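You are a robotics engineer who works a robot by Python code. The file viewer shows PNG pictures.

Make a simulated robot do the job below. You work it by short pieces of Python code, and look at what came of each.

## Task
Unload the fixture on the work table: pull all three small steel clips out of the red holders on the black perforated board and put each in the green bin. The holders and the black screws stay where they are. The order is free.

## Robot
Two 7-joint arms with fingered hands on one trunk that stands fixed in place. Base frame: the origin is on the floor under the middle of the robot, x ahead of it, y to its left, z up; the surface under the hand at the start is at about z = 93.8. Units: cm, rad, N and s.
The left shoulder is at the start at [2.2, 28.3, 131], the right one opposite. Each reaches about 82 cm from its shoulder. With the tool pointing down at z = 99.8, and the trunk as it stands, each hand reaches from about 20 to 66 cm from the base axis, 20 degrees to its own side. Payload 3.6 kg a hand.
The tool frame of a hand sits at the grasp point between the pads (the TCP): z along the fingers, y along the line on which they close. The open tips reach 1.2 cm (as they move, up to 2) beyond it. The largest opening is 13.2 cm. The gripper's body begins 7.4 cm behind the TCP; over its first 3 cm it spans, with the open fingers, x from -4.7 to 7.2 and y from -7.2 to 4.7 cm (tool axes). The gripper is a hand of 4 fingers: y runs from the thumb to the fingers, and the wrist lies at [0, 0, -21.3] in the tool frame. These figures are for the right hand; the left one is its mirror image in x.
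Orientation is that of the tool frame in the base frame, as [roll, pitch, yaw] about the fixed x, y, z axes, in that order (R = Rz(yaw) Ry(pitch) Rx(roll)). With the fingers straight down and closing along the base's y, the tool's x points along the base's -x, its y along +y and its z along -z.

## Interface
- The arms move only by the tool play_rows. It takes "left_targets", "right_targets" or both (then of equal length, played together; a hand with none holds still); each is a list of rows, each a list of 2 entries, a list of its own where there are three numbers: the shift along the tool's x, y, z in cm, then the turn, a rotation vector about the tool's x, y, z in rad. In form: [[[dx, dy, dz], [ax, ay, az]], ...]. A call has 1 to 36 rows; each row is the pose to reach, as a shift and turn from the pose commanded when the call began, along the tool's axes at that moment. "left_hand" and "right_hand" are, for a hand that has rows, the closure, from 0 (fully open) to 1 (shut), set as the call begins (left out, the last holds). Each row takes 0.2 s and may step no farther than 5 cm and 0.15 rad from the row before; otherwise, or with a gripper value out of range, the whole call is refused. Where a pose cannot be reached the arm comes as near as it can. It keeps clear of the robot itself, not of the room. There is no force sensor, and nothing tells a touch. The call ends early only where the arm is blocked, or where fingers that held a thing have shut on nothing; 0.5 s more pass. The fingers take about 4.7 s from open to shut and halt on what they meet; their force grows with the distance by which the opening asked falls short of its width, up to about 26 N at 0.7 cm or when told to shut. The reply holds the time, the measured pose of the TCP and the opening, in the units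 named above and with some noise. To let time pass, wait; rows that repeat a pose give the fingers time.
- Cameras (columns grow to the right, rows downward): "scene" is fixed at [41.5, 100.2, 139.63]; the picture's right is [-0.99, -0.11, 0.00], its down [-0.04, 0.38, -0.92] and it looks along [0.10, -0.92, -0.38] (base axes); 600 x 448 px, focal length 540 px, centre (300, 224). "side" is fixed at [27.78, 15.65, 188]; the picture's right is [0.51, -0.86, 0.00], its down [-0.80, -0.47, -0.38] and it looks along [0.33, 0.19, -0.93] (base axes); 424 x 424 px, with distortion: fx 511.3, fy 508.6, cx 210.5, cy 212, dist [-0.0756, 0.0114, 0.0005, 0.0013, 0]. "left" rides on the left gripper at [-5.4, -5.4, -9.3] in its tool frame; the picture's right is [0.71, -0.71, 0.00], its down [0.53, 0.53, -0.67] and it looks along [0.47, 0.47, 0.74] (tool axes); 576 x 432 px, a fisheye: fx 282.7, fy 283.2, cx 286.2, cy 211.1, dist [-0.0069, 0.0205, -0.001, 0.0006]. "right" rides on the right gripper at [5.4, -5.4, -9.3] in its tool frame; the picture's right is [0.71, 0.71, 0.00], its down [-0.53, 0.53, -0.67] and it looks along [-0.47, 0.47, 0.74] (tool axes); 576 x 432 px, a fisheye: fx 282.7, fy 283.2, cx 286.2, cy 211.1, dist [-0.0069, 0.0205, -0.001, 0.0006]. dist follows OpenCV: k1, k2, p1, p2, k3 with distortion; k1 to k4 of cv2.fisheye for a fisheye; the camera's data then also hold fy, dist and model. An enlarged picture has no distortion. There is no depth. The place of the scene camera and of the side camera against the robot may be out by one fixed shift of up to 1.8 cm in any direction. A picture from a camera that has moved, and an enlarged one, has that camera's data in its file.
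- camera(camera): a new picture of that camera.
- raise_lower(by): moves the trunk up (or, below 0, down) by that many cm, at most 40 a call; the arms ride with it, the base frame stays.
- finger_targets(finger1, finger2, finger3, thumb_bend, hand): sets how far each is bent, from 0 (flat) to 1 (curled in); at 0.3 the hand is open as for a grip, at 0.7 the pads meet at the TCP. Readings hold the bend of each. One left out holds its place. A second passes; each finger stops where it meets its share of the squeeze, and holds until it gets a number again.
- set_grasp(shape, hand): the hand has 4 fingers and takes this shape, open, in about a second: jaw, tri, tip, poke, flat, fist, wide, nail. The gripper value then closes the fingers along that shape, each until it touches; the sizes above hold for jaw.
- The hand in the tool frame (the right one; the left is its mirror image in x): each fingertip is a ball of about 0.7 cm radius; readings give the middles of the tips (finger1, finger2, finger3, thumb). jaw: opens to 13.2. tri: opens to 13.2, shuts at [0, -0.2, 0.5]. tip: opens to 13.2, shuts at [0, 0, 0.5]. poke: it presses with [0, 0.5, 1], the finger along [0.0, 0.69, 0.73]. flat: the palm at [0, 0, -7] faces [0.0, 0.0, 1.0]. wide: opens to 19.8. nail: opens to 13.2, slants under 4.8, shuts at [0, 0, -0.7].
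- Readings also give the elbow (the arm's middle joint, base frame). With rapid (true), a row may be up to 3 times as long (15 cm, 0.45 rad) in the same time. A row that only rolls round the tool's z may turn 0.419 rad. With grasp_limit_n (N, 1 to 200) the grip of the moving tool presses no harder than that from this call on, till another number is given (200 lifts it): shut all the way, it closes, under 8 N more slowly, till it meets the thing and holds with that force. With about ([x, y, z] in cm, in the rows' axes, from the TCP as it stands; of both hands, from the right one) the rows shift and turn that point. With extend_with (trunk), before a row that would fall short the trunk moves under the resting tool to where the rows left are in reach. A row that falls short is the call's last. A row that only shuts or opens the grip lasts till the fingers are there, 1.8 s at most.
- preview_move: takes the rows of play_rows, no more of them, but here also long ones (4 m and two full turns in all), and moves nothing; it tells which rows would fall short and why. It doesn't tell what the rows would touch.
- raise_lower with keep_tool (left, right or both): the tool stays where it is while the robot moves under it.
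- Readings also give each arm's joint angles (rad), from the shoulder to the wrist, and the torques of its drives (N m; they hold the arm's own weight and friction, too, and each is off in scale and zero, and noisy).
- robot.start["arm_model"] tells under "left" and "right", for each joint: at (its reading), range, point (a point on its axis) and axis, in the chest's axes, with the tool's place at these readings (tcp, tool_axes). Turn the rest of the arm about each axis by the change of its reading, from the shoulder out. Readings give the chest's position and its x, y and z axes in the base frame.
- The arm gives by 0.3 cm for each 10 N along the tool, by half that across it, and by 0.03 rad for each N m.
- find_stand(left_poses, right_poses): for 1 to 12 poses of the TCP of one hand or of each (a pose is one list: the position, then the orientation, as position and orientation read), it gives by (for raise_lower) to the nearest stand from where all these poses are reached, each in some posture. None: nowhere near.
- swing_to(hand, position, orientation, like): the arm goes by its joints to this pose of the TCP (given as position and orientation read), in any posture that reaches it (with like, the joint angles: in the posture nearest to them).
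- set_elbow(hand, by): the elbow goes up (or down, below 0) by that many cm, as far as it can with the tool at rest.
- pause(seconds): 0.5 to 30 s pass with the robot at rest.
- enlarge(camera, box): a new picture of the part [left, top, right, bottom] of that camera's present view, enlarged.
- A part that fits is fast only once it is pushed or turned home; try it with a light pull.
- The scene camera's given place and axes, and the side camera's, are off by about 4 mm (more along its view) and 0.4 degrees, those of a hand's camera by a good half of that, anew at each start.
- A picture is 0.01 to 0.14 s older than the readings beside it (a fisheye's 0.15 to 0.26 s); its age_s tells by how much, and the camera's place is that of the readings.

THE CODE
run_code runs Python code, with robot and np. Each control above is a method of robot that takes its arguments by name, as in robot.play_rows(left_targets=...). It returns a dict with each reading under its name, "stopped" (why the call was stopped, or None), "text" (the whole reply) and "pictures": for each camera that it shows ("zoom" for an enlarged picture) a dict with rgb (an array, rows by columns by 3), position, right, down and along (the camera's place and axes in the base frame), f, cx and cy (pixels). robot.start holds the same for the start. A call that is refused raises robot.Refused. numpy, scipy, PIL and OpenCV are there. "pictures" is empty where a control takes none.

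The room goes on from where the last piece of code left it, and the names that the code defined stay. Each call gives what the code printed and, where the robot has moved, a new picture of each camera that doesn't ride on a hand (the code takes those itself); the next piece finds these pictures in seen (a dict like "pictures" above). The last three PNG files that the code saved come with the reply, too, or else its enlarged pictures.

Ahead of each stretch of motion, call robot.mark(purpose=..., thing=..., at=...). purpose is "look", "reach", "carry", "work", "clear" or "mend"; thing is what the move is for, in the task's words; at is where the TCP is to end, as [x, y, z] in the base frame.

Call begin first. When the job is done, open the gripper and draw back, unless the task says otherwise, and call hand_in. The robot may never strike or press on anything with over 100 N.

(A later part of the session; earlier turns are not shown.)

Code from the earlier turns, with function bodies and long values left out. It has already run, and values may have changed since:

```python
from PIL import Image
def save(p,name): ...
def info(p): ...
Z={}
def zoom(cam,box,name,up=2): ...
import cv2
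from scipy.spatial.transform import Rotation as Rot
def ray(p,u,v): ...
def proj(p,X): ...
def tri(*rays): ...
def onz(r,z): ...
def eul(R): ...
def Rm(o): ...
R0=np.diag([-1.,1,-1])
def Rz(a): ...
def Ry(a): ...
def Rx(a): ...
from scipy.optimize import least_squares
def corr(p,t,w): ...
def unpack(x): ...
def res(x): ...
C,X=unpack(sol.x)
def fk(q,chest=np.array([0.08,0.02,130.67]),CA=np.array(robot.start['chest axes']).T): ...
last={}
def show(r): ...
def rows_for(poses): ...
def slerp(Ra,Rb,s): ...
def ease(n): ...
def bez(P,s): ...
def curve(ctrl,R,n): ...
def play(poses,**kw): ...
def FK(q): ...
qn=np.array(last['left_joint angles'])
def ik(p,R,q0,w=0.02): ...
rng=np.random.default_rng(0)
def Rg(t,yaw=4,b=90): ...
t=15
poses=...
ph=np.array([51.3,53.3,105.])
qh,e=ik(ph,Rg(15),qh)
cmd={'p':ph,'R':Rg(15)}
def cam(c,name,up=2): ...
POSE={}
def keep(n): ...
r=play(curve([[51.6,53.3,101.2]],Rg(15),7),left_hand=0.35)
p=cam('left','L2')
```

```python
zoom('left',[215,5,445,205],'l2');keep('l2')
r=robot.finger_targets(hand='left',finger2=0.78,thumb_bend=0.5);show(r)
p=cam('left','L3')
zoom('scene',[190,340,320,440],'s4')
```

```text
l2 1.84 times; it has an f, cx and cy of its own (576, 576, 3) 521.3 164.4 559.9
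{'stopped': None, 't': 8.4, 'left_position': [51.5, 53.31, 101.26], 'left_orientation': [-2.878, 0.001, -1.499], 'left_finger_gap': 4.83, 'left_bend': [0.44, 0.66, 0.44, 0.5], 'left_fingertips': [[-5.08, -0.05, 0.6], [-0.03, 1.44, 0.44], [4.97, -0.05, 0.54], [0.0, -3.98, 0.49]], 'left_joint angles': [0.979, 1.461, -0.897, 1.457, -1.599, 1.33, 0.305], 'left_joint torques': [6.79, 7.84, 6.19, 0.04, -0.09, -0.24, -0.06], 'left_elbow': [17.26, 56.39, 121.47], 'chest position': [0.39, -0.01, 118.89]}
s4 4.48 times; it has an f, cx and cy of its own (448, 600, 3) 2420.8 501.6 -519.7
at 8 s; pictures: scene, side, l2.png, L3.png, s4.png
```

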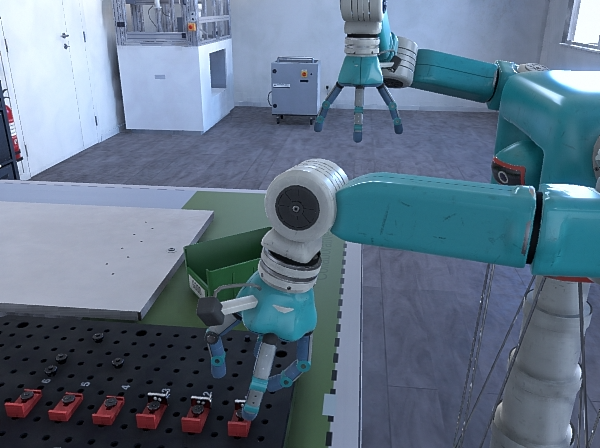

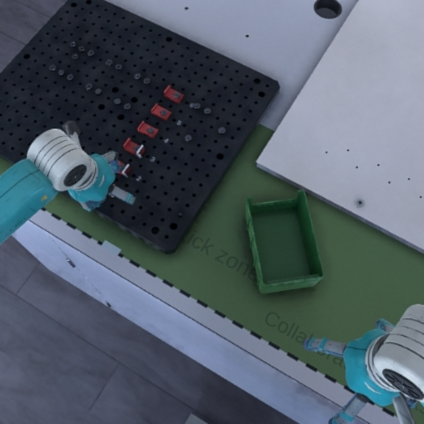

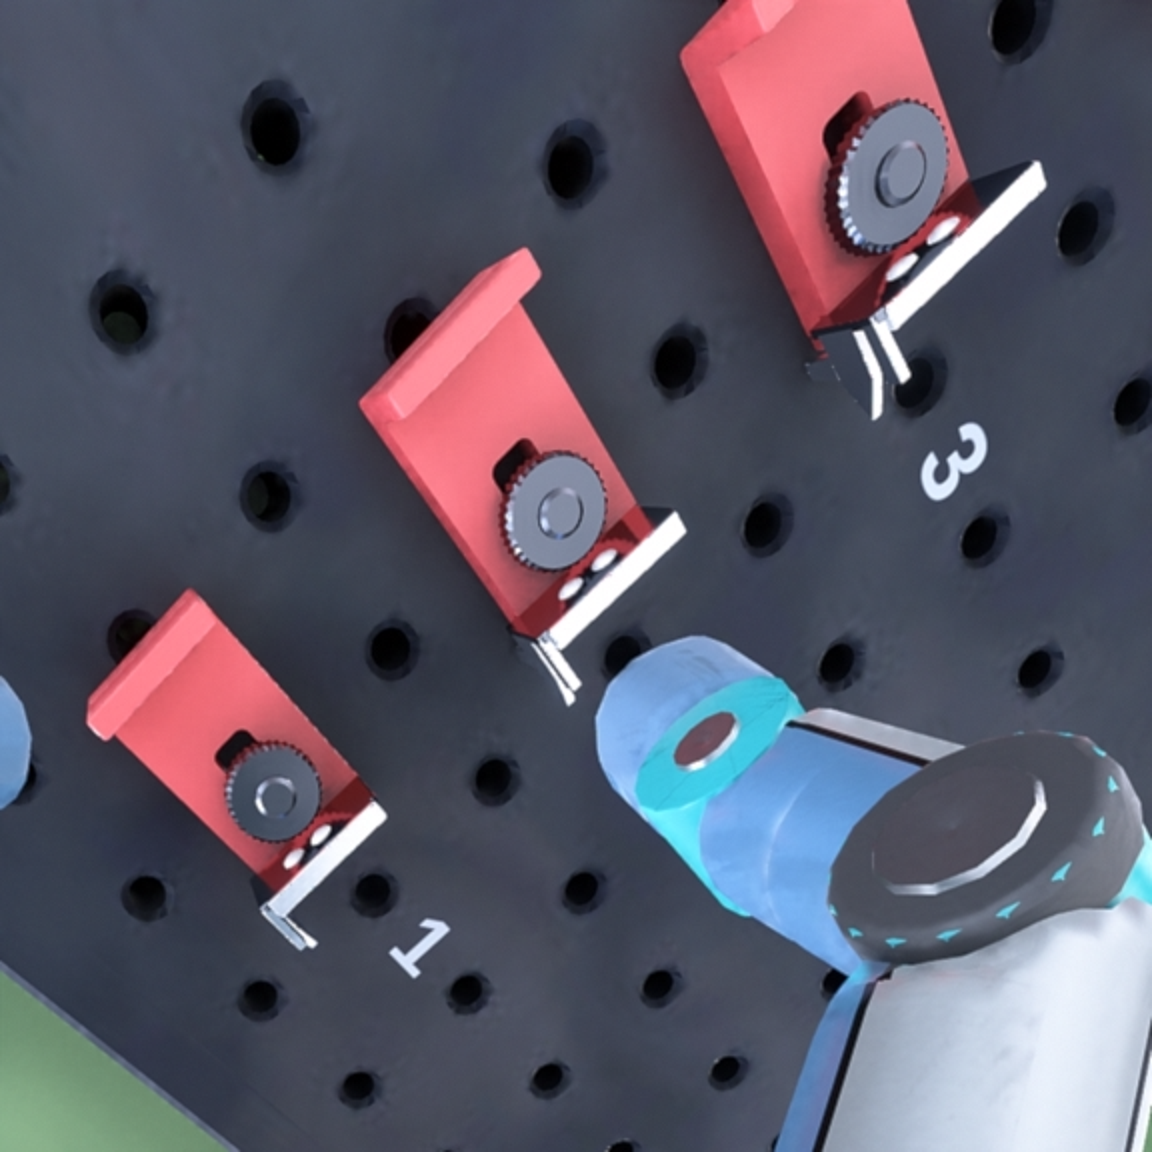

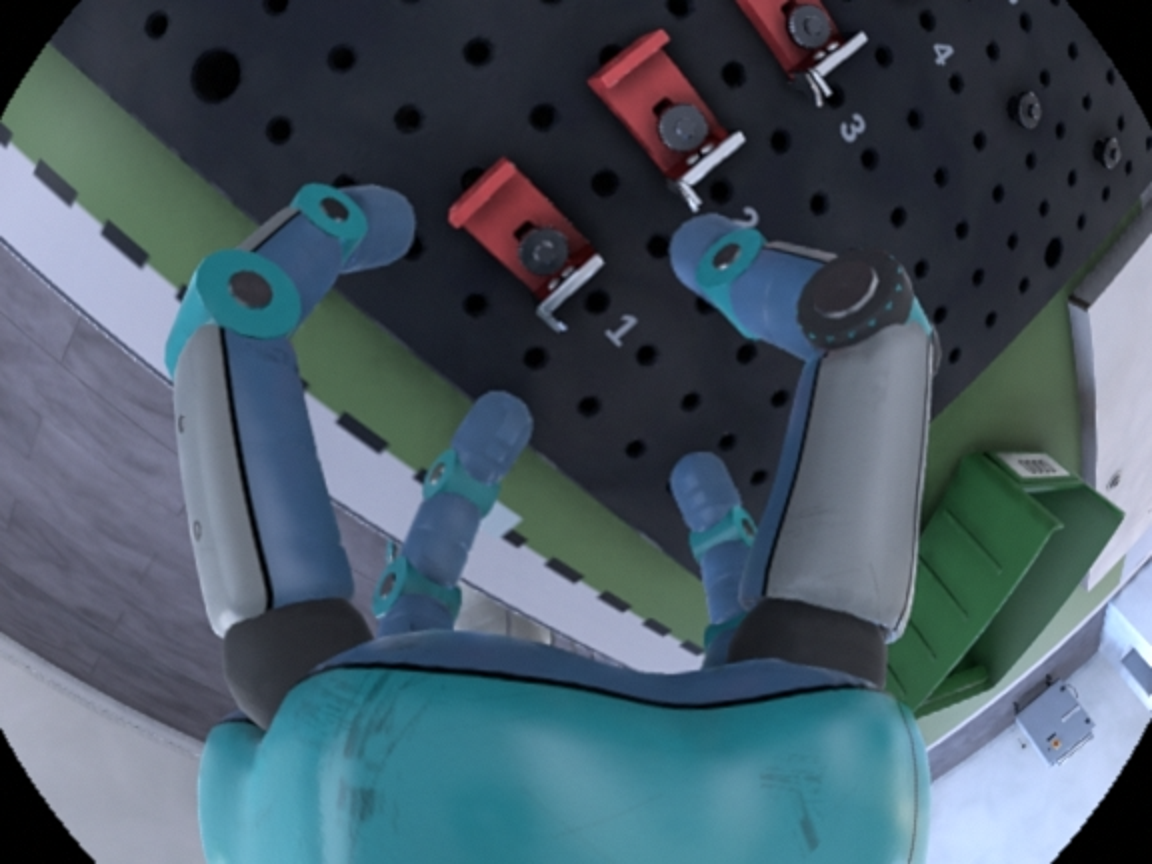

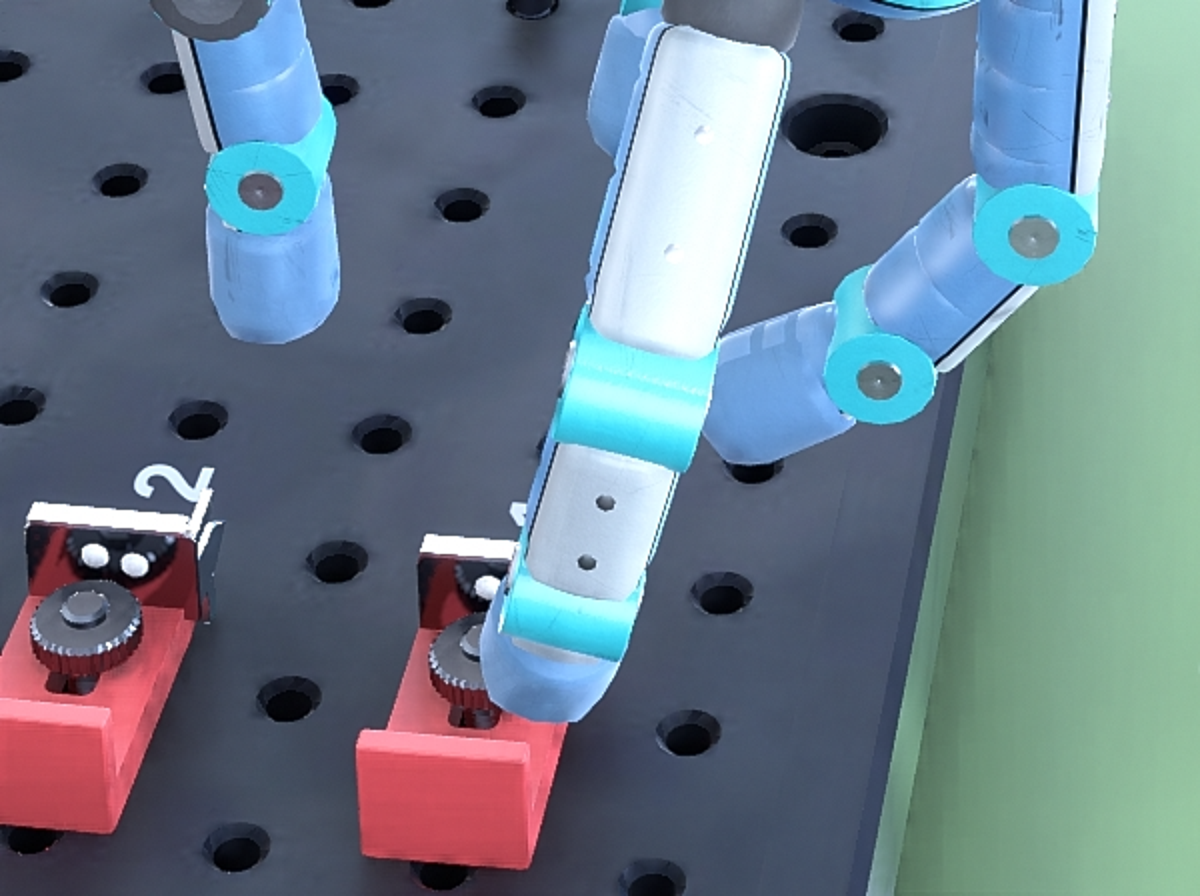

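```python
r=robot.camera(camera='left');print(r['text'],[k for k in r])
print(robot.preview_move(left_targets=[[[0,0,0],[0,0,0]]])['text'])
pts={'sc1':((316,731),(276,797)),'sc2':((583,458),(561,511)),'sc3':((891,143),(903,172)),
'c1a':((411,734),(374,801)),'c1b':((423,747),(387,817)),'c2a':((688,457),(677,512)),'c2b':((700,475),(686,531)),'c3a':((1012,135),(1037,162)),'c3b':((1022,155),(1046,184)),
'c2f':((605,623),(580,685)),'c3f':((903,335),(908,381)),
'ha':((429,591),(392,652)),'hb':((532,719),(495,781)),'hc':((192,833),(147,898)),'hd':((697,315),(678,360)),'he':((787,472),(765,524)),'hf':((314,103),(276,124))}
for k,(a,b) in pts.items():
    ra,rb=ray(Z['l1'],a[0]/2,a[1]/2),ray(Z['l2'],b[0]/2,b[1]/2)
    z=97.2 if k[0]=='s' else 97.73 if k[0]=='c' else 96.03
    print(k,tri(ra,rb)[0],onz(ra,z),onz(rb,z))
p=cam('left','L3')
zoom('scene',[190,340,320,440],'s4')
```

```text
taken ['stopped', 'text', 'taken', 'pictures']
every row is in reach
left fingertips at the last pose, as now bent (base frame): [[51.4, 58.3, 100.7], [50.3, 53.2, 100.4], [52.1, 48.3, 100.7], [55.6, 53.6, 101.8]]
sc1 [52.98 54.57 96.55] [53.01 54.71 97.2 ] [53.01 54.76 97.2 ]
sc2 [58.31 54.53 96.27] [58.09 54.74 97.2 ] [58.05 54.79 97.2 ]
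sc3 [63.47 54.63 96.62] [63.18 54.77 97.2 ] [63.1  54.79 97.2 ]
c1a [53.99 53.6  96.79] [53.99 53.85 97.73] [53.96 53.93 97.73]
c1b [53.98 53.5  97.38] [54.   53.6  97.73] [53.95 53.64 97.73]
c2a [59.17 53.78 97.34] [59.06 53.89 97.73] [59.02 53.91 97.73]
c2b [59.3  53.37 96.95] [59.07 53.6  97.73] [59.01 53.65 97.73]
c3a [64.55 53.73 97.11] [64.18 53.91 97.73] [64.09 53.94 97.73]
c3b [64.57 53.46 97.11] [64.2  53.64 97.73] [64.11 53.68 97.73]
c2f [57.16 52.73 96.78] [57.   53.04 97.73] [56.95 53.11 97.73]
c3f [62.34 52.85 97.15] [62.08 53.04 97.73] [62.   53.07 97.73]
ha [55.59 54.59 95.44] [55.56 54.71 96.03] [55.51 54.74 96.03]
hb [55.6  52.02 95.53] [55.58 52.19 96.03] [55.52 52.23 96.03]
hc [50.44 54.68 95.87] [50.48 54.71 96.03] [50.47 54.73 96.03]
hd [61.03 54.51 94.93] [60.64 54.74 96.03] [60.56 54.79 96.03]
he [60.95 51.91 95.13] [60.63 52.22 96.03] [60.57 52.28 96.03]
hf [58.17 59.85 95.57] [58.08 59.81 96.03] [58.04 59.83 96.03]
s4 4.48 times; it has an f, cx and cy of its own (448, 600, 3) 2420.8 501.6 -519.7
at 8 s; pictures: scene, side, L3.png, s4.png
```

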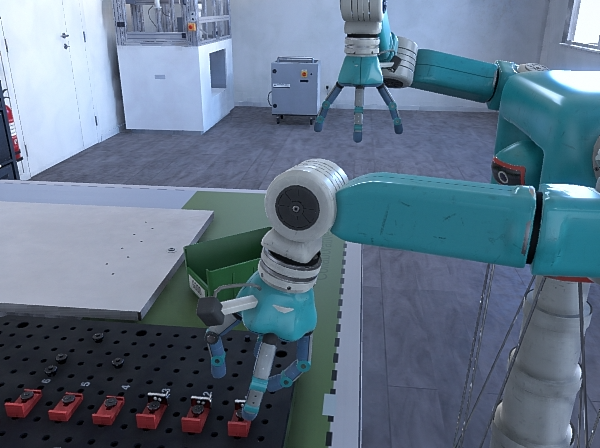

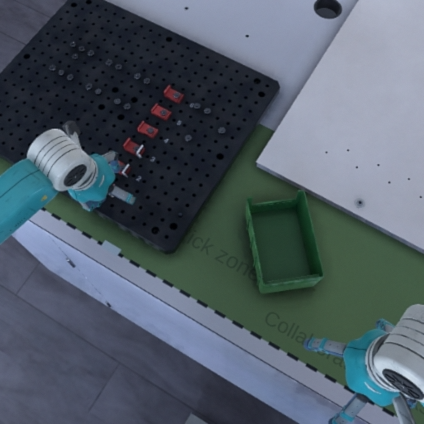

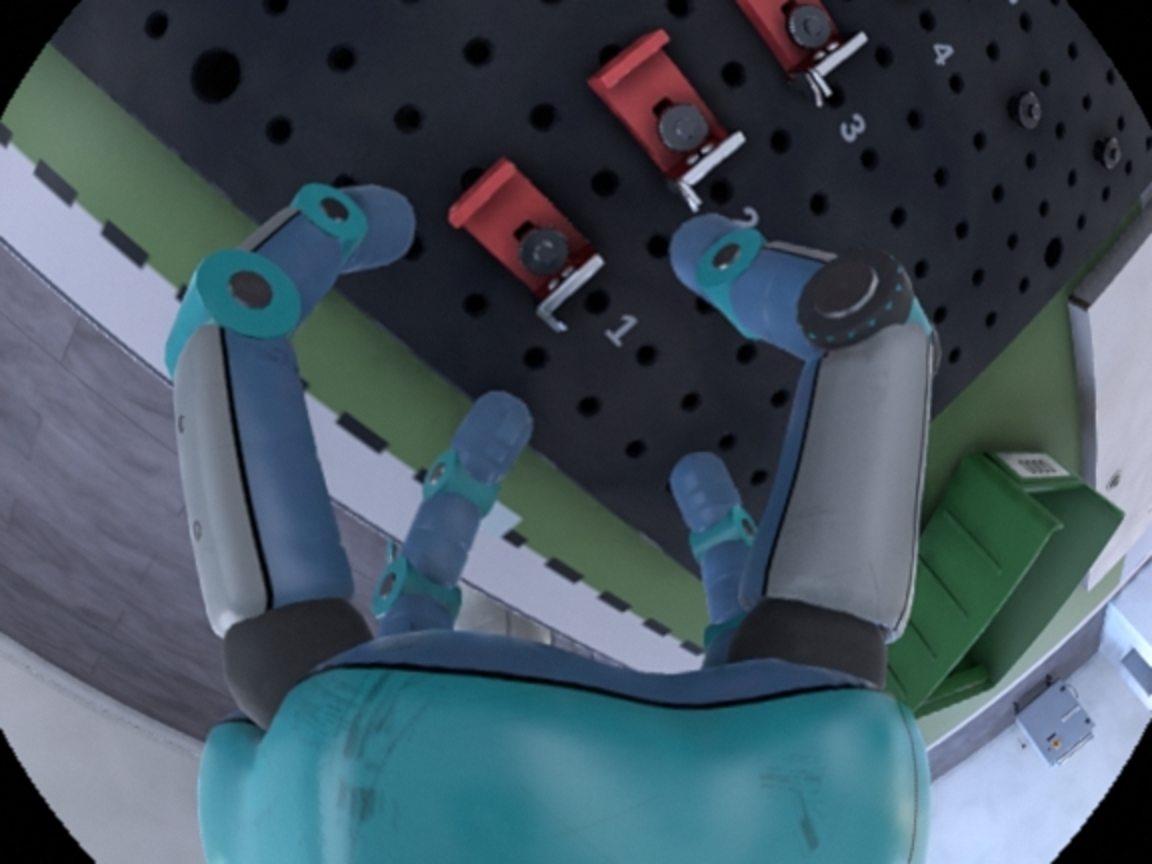

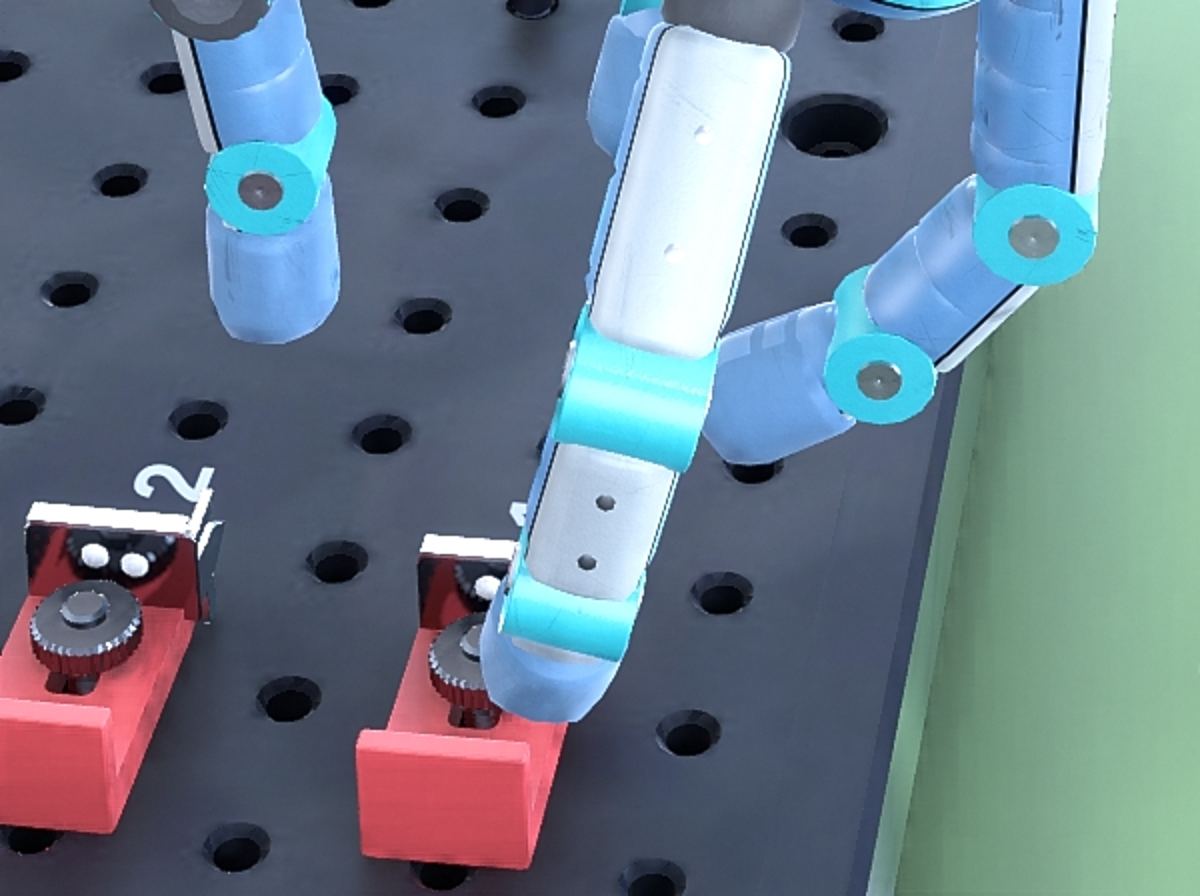

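```python
from scipy import ndimage as ndi
GX=np.array([[50.65+2.5*i,39.43+2.5*j,95.93] for i in range(16) for j in range(14)])
def holes(p,q,dbg=None):
    g=ndi.gaussian_filter(p['rgb'].astype(float).mean(2),0.7);H,W=g.shape;out=[]
    for X in GX:
        z=(X-q['position'])@q['along']
        if z<3: continue
        u,v=proj(q,X)[0]
        rad=max(np.linalg.norm(proj(q,X+d)[0]-[u,v]) for d in([.75,0,0],[0,.75,0],[.53,.53,0],[.53,-.53,0]))
        if not(rad<u<W-rad-1 and rad<v<H-rad-1): continue
        x0,y0=int(u-rad),int(v-rad);s=g[y0:int(v+rad)+1,x0:int(u+rad)+1];c=p['rgb'][y0:int(v+rad)+1,x0:int(u+rad)+1].astype(int)
        bg=np.median(s)
        if s.min()>0.45*bg or s.max()>1.7*bg+10 or (c.max(2)-c.min(2)).max()>70: continue
        m=s<s.min()+0.3*(bg-s.min());l,n=ndi.label(m);k=l.flat[s.argmin()];m=ndi.binary_fill_holes(l==k)
        if m[0].any() or m[-1].any() or m[:,0].any() or m[:,-1].any(): continue
        hull=cv2.convexHull(np.argwhere(m)[:,::-1].astype(np.int32));M=cv2.moments(hull)
        if M['m00']<0.1*rad*rad or M['m00']>0.6*rad*rad: continue
        out.append((X,np.array([x0+M['m10']/M['m00']+.5,y0+M['m01']/M['m00']+.5])))
    return out
def register(p,t0=np.zeros(3),w0=np.zeros(3),extra=()):
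    x=np.r_[t0,w0]
    for it in range(2):
        h=holes(p,corr(p,x[:3],x[3:]))+list(extra);X=np.array([a for a,b in h]);U=np.array([b for a,b in h])
        s=least_squares(lambda x:(proj(corr(p,x[:3],x[3:]),X)-U).ravel(),x,loss='soft_l1',f_scale=.5);x=s.x
    print(len(h),'holes',np.median(np.abs(s.fun)).round(2),x[:3],np.degrees(x[3:]));return x
RG={}
for n in('s0','s4'): RG[n]=register(Z[n],*C['s'])
for n in('d2',): RG[n]=register(Z[n],*C['d'])
for n in('l0',): RG[n]=register(Z[n],*C['l'])
for n in('l1','l2'): RG[n]=register(Z[n],np.array([.1,-.3,0]))
zoom('left',[150,60,410,320],'l3');keep('l3');RG['l3']=register(Z['l3'],np.array([.1,-.3,0]))
zoom('side',[70,145,150,225],'d3')
```

```text
74 holes 0.17 [ 0.29  0.17 -1.17] [-0.26  0.17  0.05]
10 holes 0.24 [ 0.16  0.03 -1.11] [-0.16  0.07  0.1 ]
127 holes 0.1 [-0.09  0.51 -1.16] [-0.15  0.21  0.02]
76 holes 0.11 [-0.24 -0.1  -0.25] [ 0.24  0.02 -0.23]
22 holes 0.13 [ 0.17 -0.41 -0.21] [ 0.22  0.15 -0.27]
15 holes 0.1 [ 0.21 -0.43 -0.04] [ 0.31  0.27 -0.2 ]
l3 1.84 times; it has an f, cx and cy of its own (576, 576, 3) 520.0 303.9 341.4
6 holes 0.12 [ 0.2  -0.44 -0.14] [ 0.37  0.27 -0.18]
d3 5.23 times; it has an f, cx and cy of its own (424, 424, 3) 2672.9 740.7 355.0
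at 8 s; pictures: l3.png, d3.png
```

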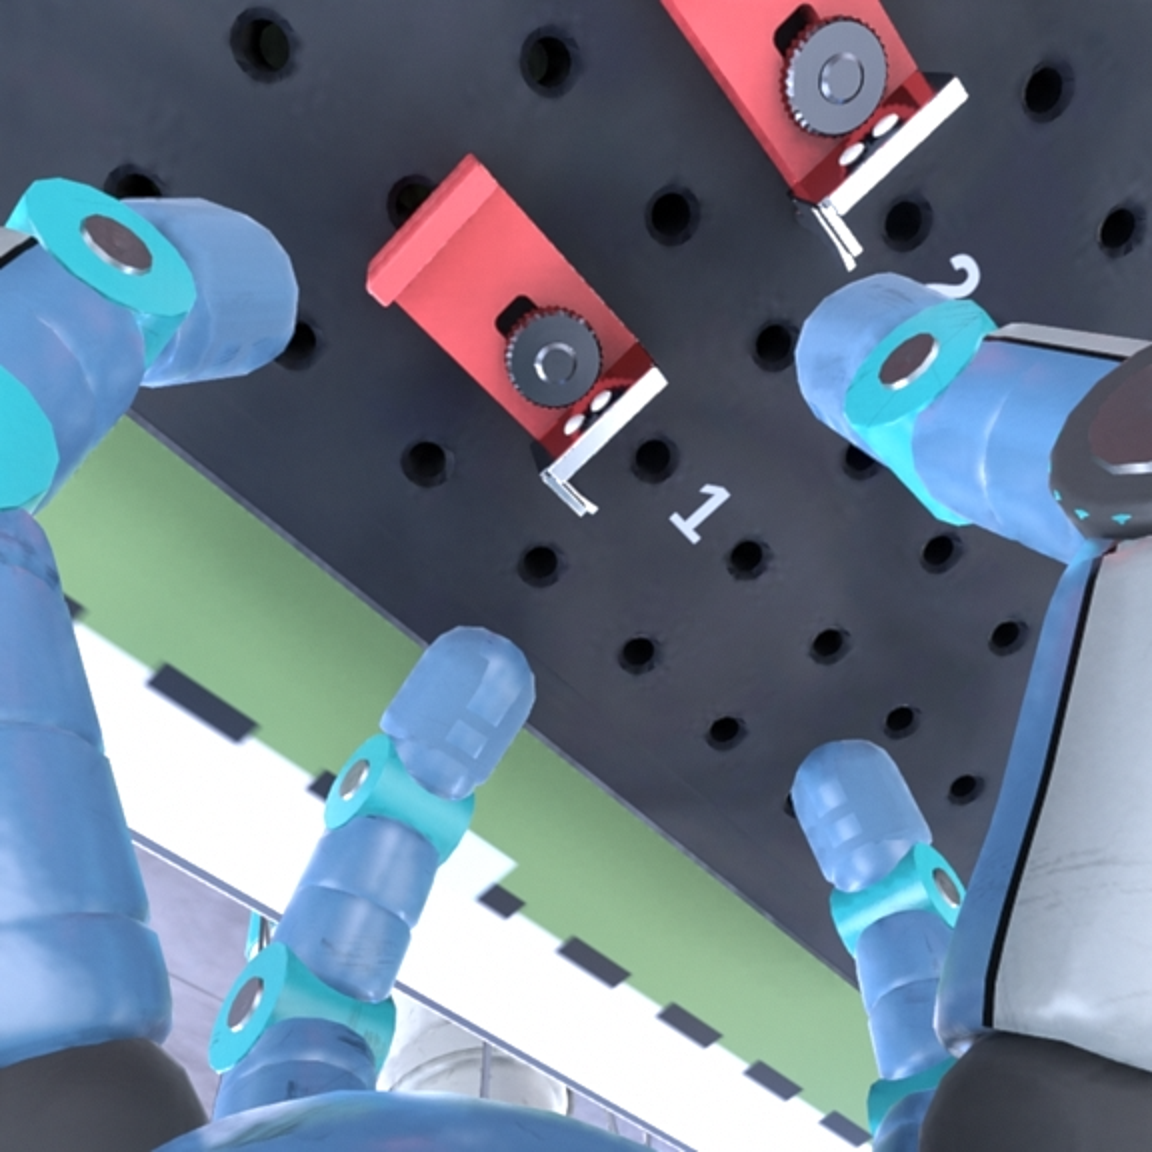

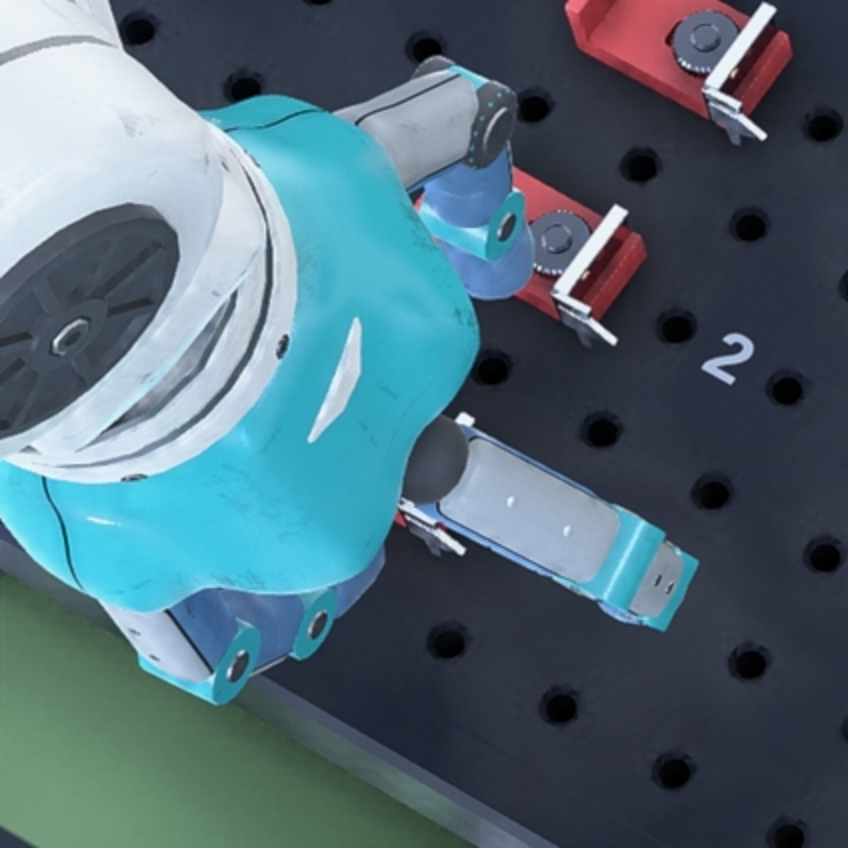

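```python
def Q(n,g): return corr(Z[n],RG[g][:3],RG[g][3:])
Rt=POSE['l3']['R'];pt=POSE['l3']['p'];xt=Rt[:,0]
caps={'th3':((260,189),(908,359),(507,226)),'f23':((880,379),(354,777),(317,625)),'f22':((1034,236),(244,1004),(237,666))}
for k,(s,l,d) in caps.items():
    def f(x):
        J,w=x[:3],x[3]
        return np.r_[proj(Q('s4','s0'),J-w*xt)[0]-np.array(s)/2,proj(Q('l3','l2'),J-w*xt)[0]-np.array(l)/2,proj(Q('d3','d2'),J+w*xt)[0]-np.array(d)/2]
    s_=least_squares(f,np.r_[pt,.8]);print(k,s_.x,s_.fun,'tool',Rt.T@(s_.x[:3]-pt))
print('thumb tip',tri(ray(Q('s4','s0'),275/2,285/2),ray(Q('l3','l2'),876/2,352/2),ray(Q('d3','d2'),494/2,259/2)),pt+Rt@POSE['l3']['tips'][3])
print('f2 tip',tri(ray(Q('s4','s0'),752/2,400/2),ray(Q('l3','l2'),476/2,686/2)),pt+Rt@POSE['l3']['tips'][1])
print('f1 tip',tri(ray(Q('s4','s0'),548/2,658/2),ray(Q('l3','l2'),213/2,290/2)),pt+Rt@POSE['l3']['tips'][0])
for k,s,d,l in[('c1a',(426,210),(606,335),(374,801)),('c1b',(430,174),(636,352),(387,817)),('c1c',(742,234),(440,568),(272,901)),('c1f',(775,143),(538,628),(305,946)),('tail',(792,204),(610,708),(315,944)),('sc1',(547,380),(447,421),(276,797)),('base',(420,360),None,(357,777)),('prong',(775,414),(547,720),None),('w1',(634,628),(60,345),(87,719))]:
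    rs=[ray(Q(n,g),a[0]/2,a[1]/2) for n,g,a in(('s1','s0',s),('d1','d2',d),('l2','l2',l)) if a]
    print(k,*tri(*rs))
```

```text
th3 [ 55.8   53.33 103.2    0.6 ] [-0.   -0.18  0.14 -0.24 -0.27  0.58] tool [ 0.28 -4.65 -0.75]
f23 [ 48.39  52.89 101.02   0.8 ] [ 1.96 -3.39 -0.23 -4.43 -0.58  1.21] tool [ 0.2   3.09 -0.58]
f22 [ 46.57  52.75 103.19   0.84] [ 1.9  -4.53 -1.02 -4.53 -0.35  0.73] tool [ 0.21  4.28 -3.16]
thumb tip (array([ 55.84,  53.34, 101.39]), [0.0351424479573003, 0.061009002454210336, 0.03291267155969957]) [ 55.46  53.59 101.82]
f2 tip (array([ 49.93,  53.08, 100.1 ]), [0.148244504005209, 0.14824450400521277]) [ 50.23  53.25 100.46]
f1 tip (array([ 51.48,  58.19, 100.37]), [0.042347521605395594, 0.042347521605389335]) [ 51.34  58.39 100.7 ]
c1a [54.1  53.64 97.75] [0.03036271790579573, 0.02704690830236494, 0.028413349617398997]
c1b [54.1  53.37 97.8 ] [0.02782201279004635, 0.01422220294079898, 0.0360518940880009]
c1c [52.12 53.61 97.71] [0.016802774021528098, 0.03454721511989711, 0.04777255072022164]
c1f [52.06 52.79 97.74] [0.019593358863691485, 0.013437535080625873, 0.025339543439016565]
tail [52.05 52.36 96.9 ] [0.016699042504320787, 0.0070913947910712, 0.020553760388814672]
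sc1 [53.16 54.44 97.21] [0.012787601638631341, 0.013189894952464332, 0.020104834740078934]
base [54.15 53.64 96.56] [0.018816512351760396, 0.018816512351772955]
prong [52.05 53.11 95.87] [0.008769569488472179, 0.008769569488474028]
w1 [52.14 56.9  97.63] [0.02951459353591968, 0.02485309577170295, 0.007254441829683952]
at 8 s; pictures: none, as the robot has not moved
```

```python
D=np.array([0.25,-0.25,-0.35])   # board frame = readings + D
def Rgs(t,s=0,yaw=4): return Rz(yaw)@Rx(s)@Ry(-t)@Rz(90)@R0
def grasp_pose(k,R,zc=97.25,yc=53.38):
    c=np.array([53.08+5*k,yc,zc])-D
    return c-R@np.array([0,-0.6,0.5])
R1=Rgs(8);g=grasp_pose(0,R1);print(g,Rgs(11,5)[:,2])
robot.mark(purpose='reach',thing='steel clip in holder 1',at=g.tolist())
r=robot.finger_targets(hand='left',finger2=0.633,finger3=0.58,thumb_bend=0.56);show(r)
r=play(curve([g+[0,0,1.7]],R1,5),grasp_limit_n=15)
zoom('left',[190,80,390,280],'l4');keep('l4')
zoom('scene',[195,360,295,440],'s5')
zoom('side',[75,150,145,220],'d4')
```

```text
[52.17 53.58 98.01] [ 0.18  0.1  -0.98]
{'stopped': None, 't': 9.3, 'left_position': [51.5, 53.31, 101.26], 'left_orientation': [-2.878, 0.003, -1.499], 'left_finger_gap': 4.26, 'left_bend': [0.44, 0.63, 0.57, 0.56], 'left_fingertips': [[-5.08, -0.05, 0.6], [-0.02, 1.8, 0.48], [2.84, -0.02, 0.44], [0.01, -2.95, 0.45]], 'left_joint angles': [0.979, 1.461, -0.897, 1.457, -1.599, 1.33, 0.305], 'left_joint torques': [6.75, 7.81, 6.06, 0.15, -0.1, -0.26, -0.07], 'left_elbow': [17.26, 56.39, 121.47], 'chest position': [0.39, -0.01, 118.89]}
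{'stopped': None, 't': 10.7, 'left_position': [52.2, 53.47, 99.57], 'left_orientation': [-3.002, 0.002, -1.498], 'left_finger_gap': 4.26, 'left_bend': [0.44, 0.63, 0.57, 0.56], 'left_fingertips': [[-5.08, -0.05, 0.6], [-0.02, 1.8, 0.48], [2.82, -0.06, 0.55], [0.01, -2.95, 0.45]], 'left_joint angles': [1.045, 1.349, -0.939, 1.281, -1.599, 1.456, 0.229], 'left_joint torques': [8.01, 7.29, 5.7, 0.25, -0.16, -0.16, -0.04], 'left_elbow': [20.02, 54.74, 120.32], 'chest position': [0.43, -0.03, 118.81]}
cmd [52.17 53.58 99.71] err [ 0.03 -0.11 -0.14] [0.11 0.01 0.17]
l4 2.55 times; it has an f, cx and cy of its own (576, 576, 3) 719.9 275.8 383.3
s5 5.60 times; it has an f, cx and cy of its own (448, 600, 3) 3026.0 608.0 -761.6
d4 5.98 times; it has an f, cx and cy of its own (424, 424, 3) 3057.9 816.3 375.6
at 11 s; pictures: scene, side, l4.png, s5.png, d4.png
```

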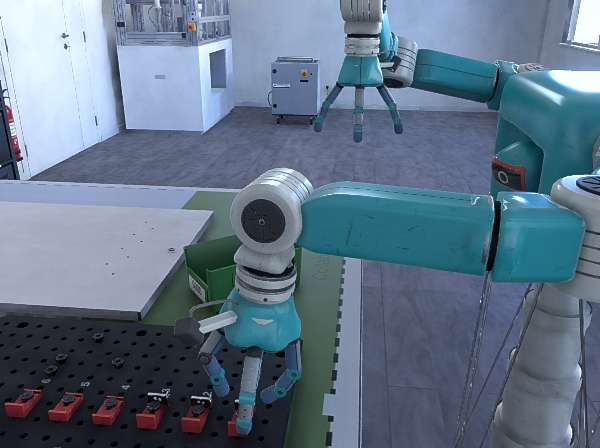

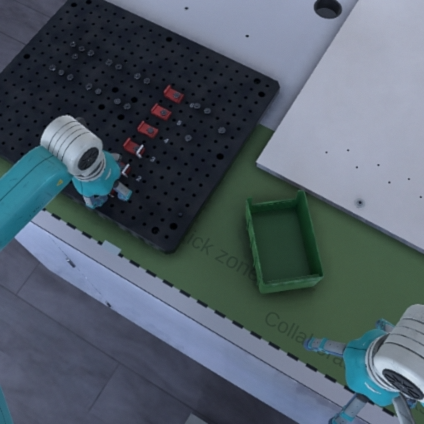

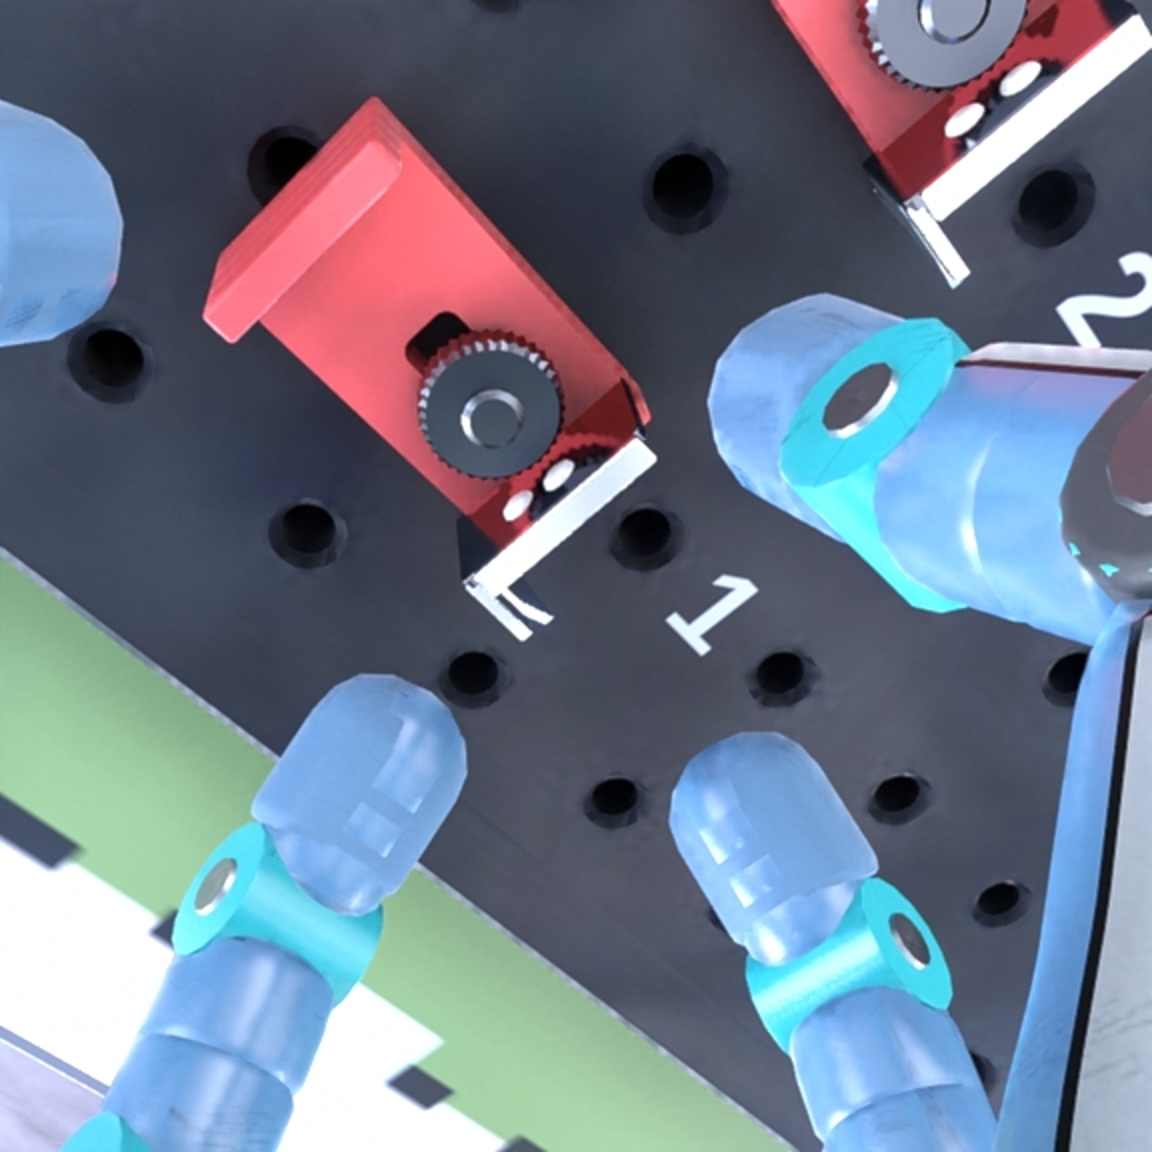

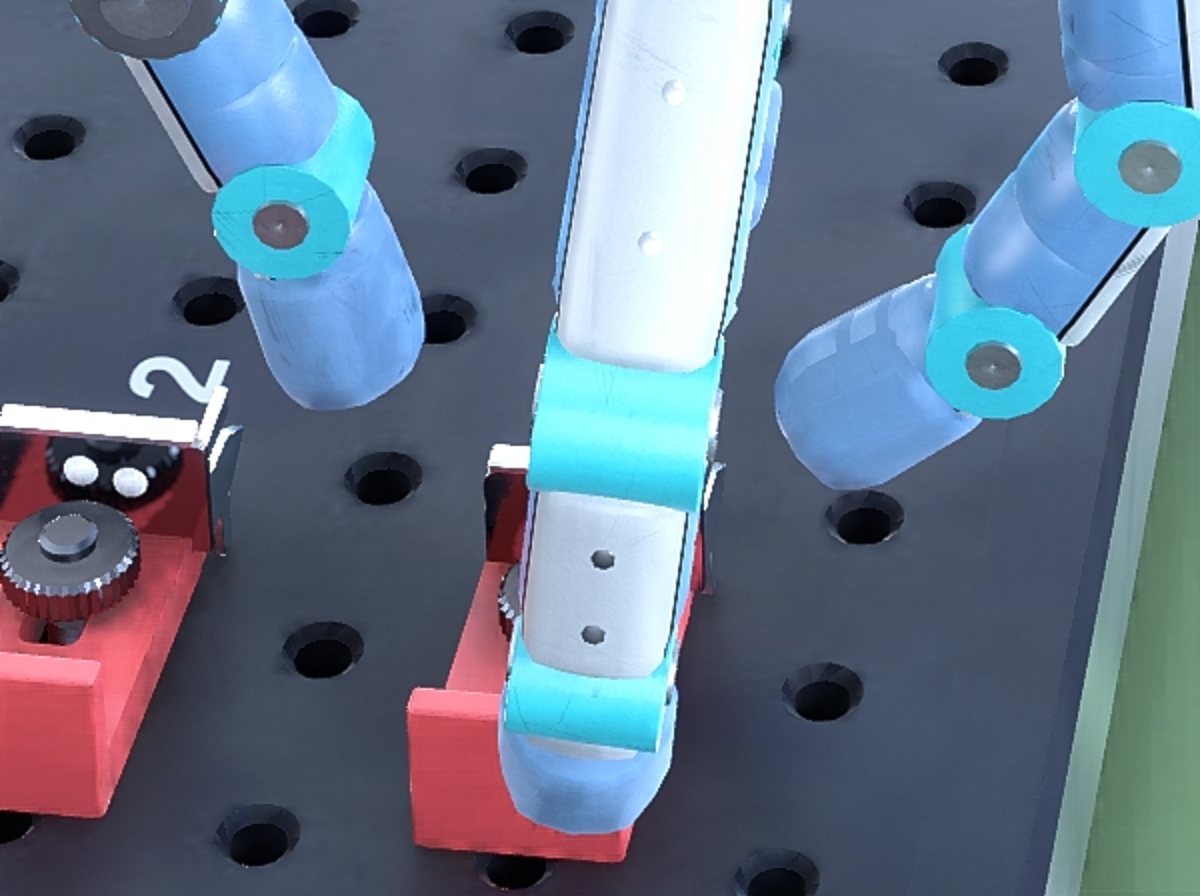

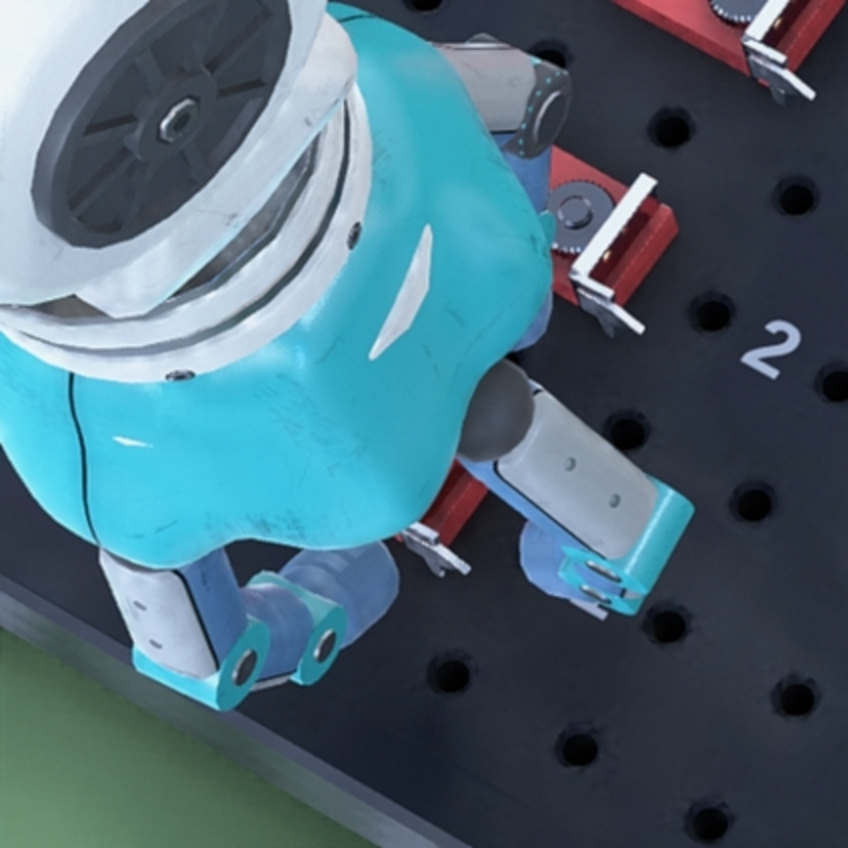

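```python
ex=[(np.array(X),np.array(u)/2) for X,u in[([54.11,53.64,97.75],(639,436)),([54.11,53.35,97.75],(656,459)),([53.15,54.43,97.21],(492,419)),([58.15,54.43,97.21],(953,8)),([52.14,56.9,97.63],(204,316))]]
RG['l4']=register(Z['l4'],RG['l2'][:3],RG['l2'][3:],ex)
Rt=POSE['l4']['R'];pt=POSE['l4']['p'];xt=Rt[:,0]
caps={'th3':((280,225),(860,398),None),'f23':((993,365),(215,885),(325,645)),'f22':((1150,167),None,(245,668))}
J={}
for k,(s,l,d) in caps.items():
    def f(x):
        Jc,w=x[:3],x[3];o=[proj(Q('s5','s0'),Jc-w*xt)[0]-np.array(s)/2,[(w-.78)/.1]]
        if l:o.append(proj(Q('l4','l4'),Jc-w*xt)[0]-np.array(l)/2)
        if d:o.append(proj(Q('d4','d2'),Jc+w*xt)[0]-np.array(d)/2)
        return np.concatenate(o)
    s_=least_squares(f,np.r_[pt,.8]);J[k]=s_.x[:3];print(k,s_.x,s_.fun,'tool',Rt.T@(s_.x[:3]-pt))
def onplane(r,p0,n): o,d=r;return o+d*((p0-o)@n)/(d@n)
for nm,i,rs in[('thumb',3,[('s5','s0',340,325),('l4','l4',820,402)]),('f2',1,[('s5','s0',857,408),('l4','l4',385,755),('d4','d2',357,578)]),('f3',2,[('l4','l4',748,808),('d4','d2',560,557)])]:
    P=tri(*[ray(Q(n,g_),u/2,v/2) for n,g_,u,v in rs]);print(nm,P,P[0]-(pt+Rt@POSE['l4']['tips'][i]))
# overlay of the predicted balls
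def overlay(n,g_,balls,name):
    q=Q(n,g_);im=cv2.resize(Z[n]['rgb'],None,fx=2,fy=2,interpolation=cv2.INTER_CUBIC)
    S=rng.normal(size=(600,3));S/=np.linalg.norm(S,axis=1)[:,None]
    for b in balls:
        cv2.polylines(im,[cv2.convexHull((proj(q,b+.7*S)*2).astype(np.int32))],True,(255,255,0),1)
    Image.fromarray(im).save(name)
B=pt+POSE['l4']['tips']@Rt.T+D;print(B)
overlay('s5','s0',B,'o1.png');overlay('l4','l4',B,'o2.png')
```

```text
7 holes 0.48 [ 0.22 -0.29 -0.12] [-0.47  0.26 -0.19]
th3 [ 55.93  53.45 100.94   0.78] [-0.04  0.02  0.   -0.01  0.03] tool [ 0.28 -3.88 -0.84]
f23 [49.07 53.14 99.68  0.72] [ 1.03 -2.25 -0.6  -0.4  -2.45 -0.14  0.52] tool [ 0.1   3.1  -0.55]
f22 [ 47.57  53.03 102.05   0.78] [ 0.  0. -0.  0. -0.] tool [ 0.1   4.26 -3.1 ]
thumb (array([55.57, 53.48, 99.17]), [0.0009650313468871737, 0.0009650313468936855]) [ 0.39 -0.2  -0.36]
f2 (array([50.52, 53.17, 98.49]), [0.07813881862693658, 0.07418676438453381, 0.09706413217081436]) [ 0.04 -0.19 -0.35]
f3 (array([52.55, 50.43, 98.86]), [0.10523558869991058, 0.1052355886999257]) [ 0.01 -0.24 -0.17]
[[52.21 58.3  98.64]
 [50.74 53.12 98.49]
 [52.79 50.42 98.68]
 [55.43 53.43 99.18]]
at 11 s; pictures: o1.png, o2.png
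```

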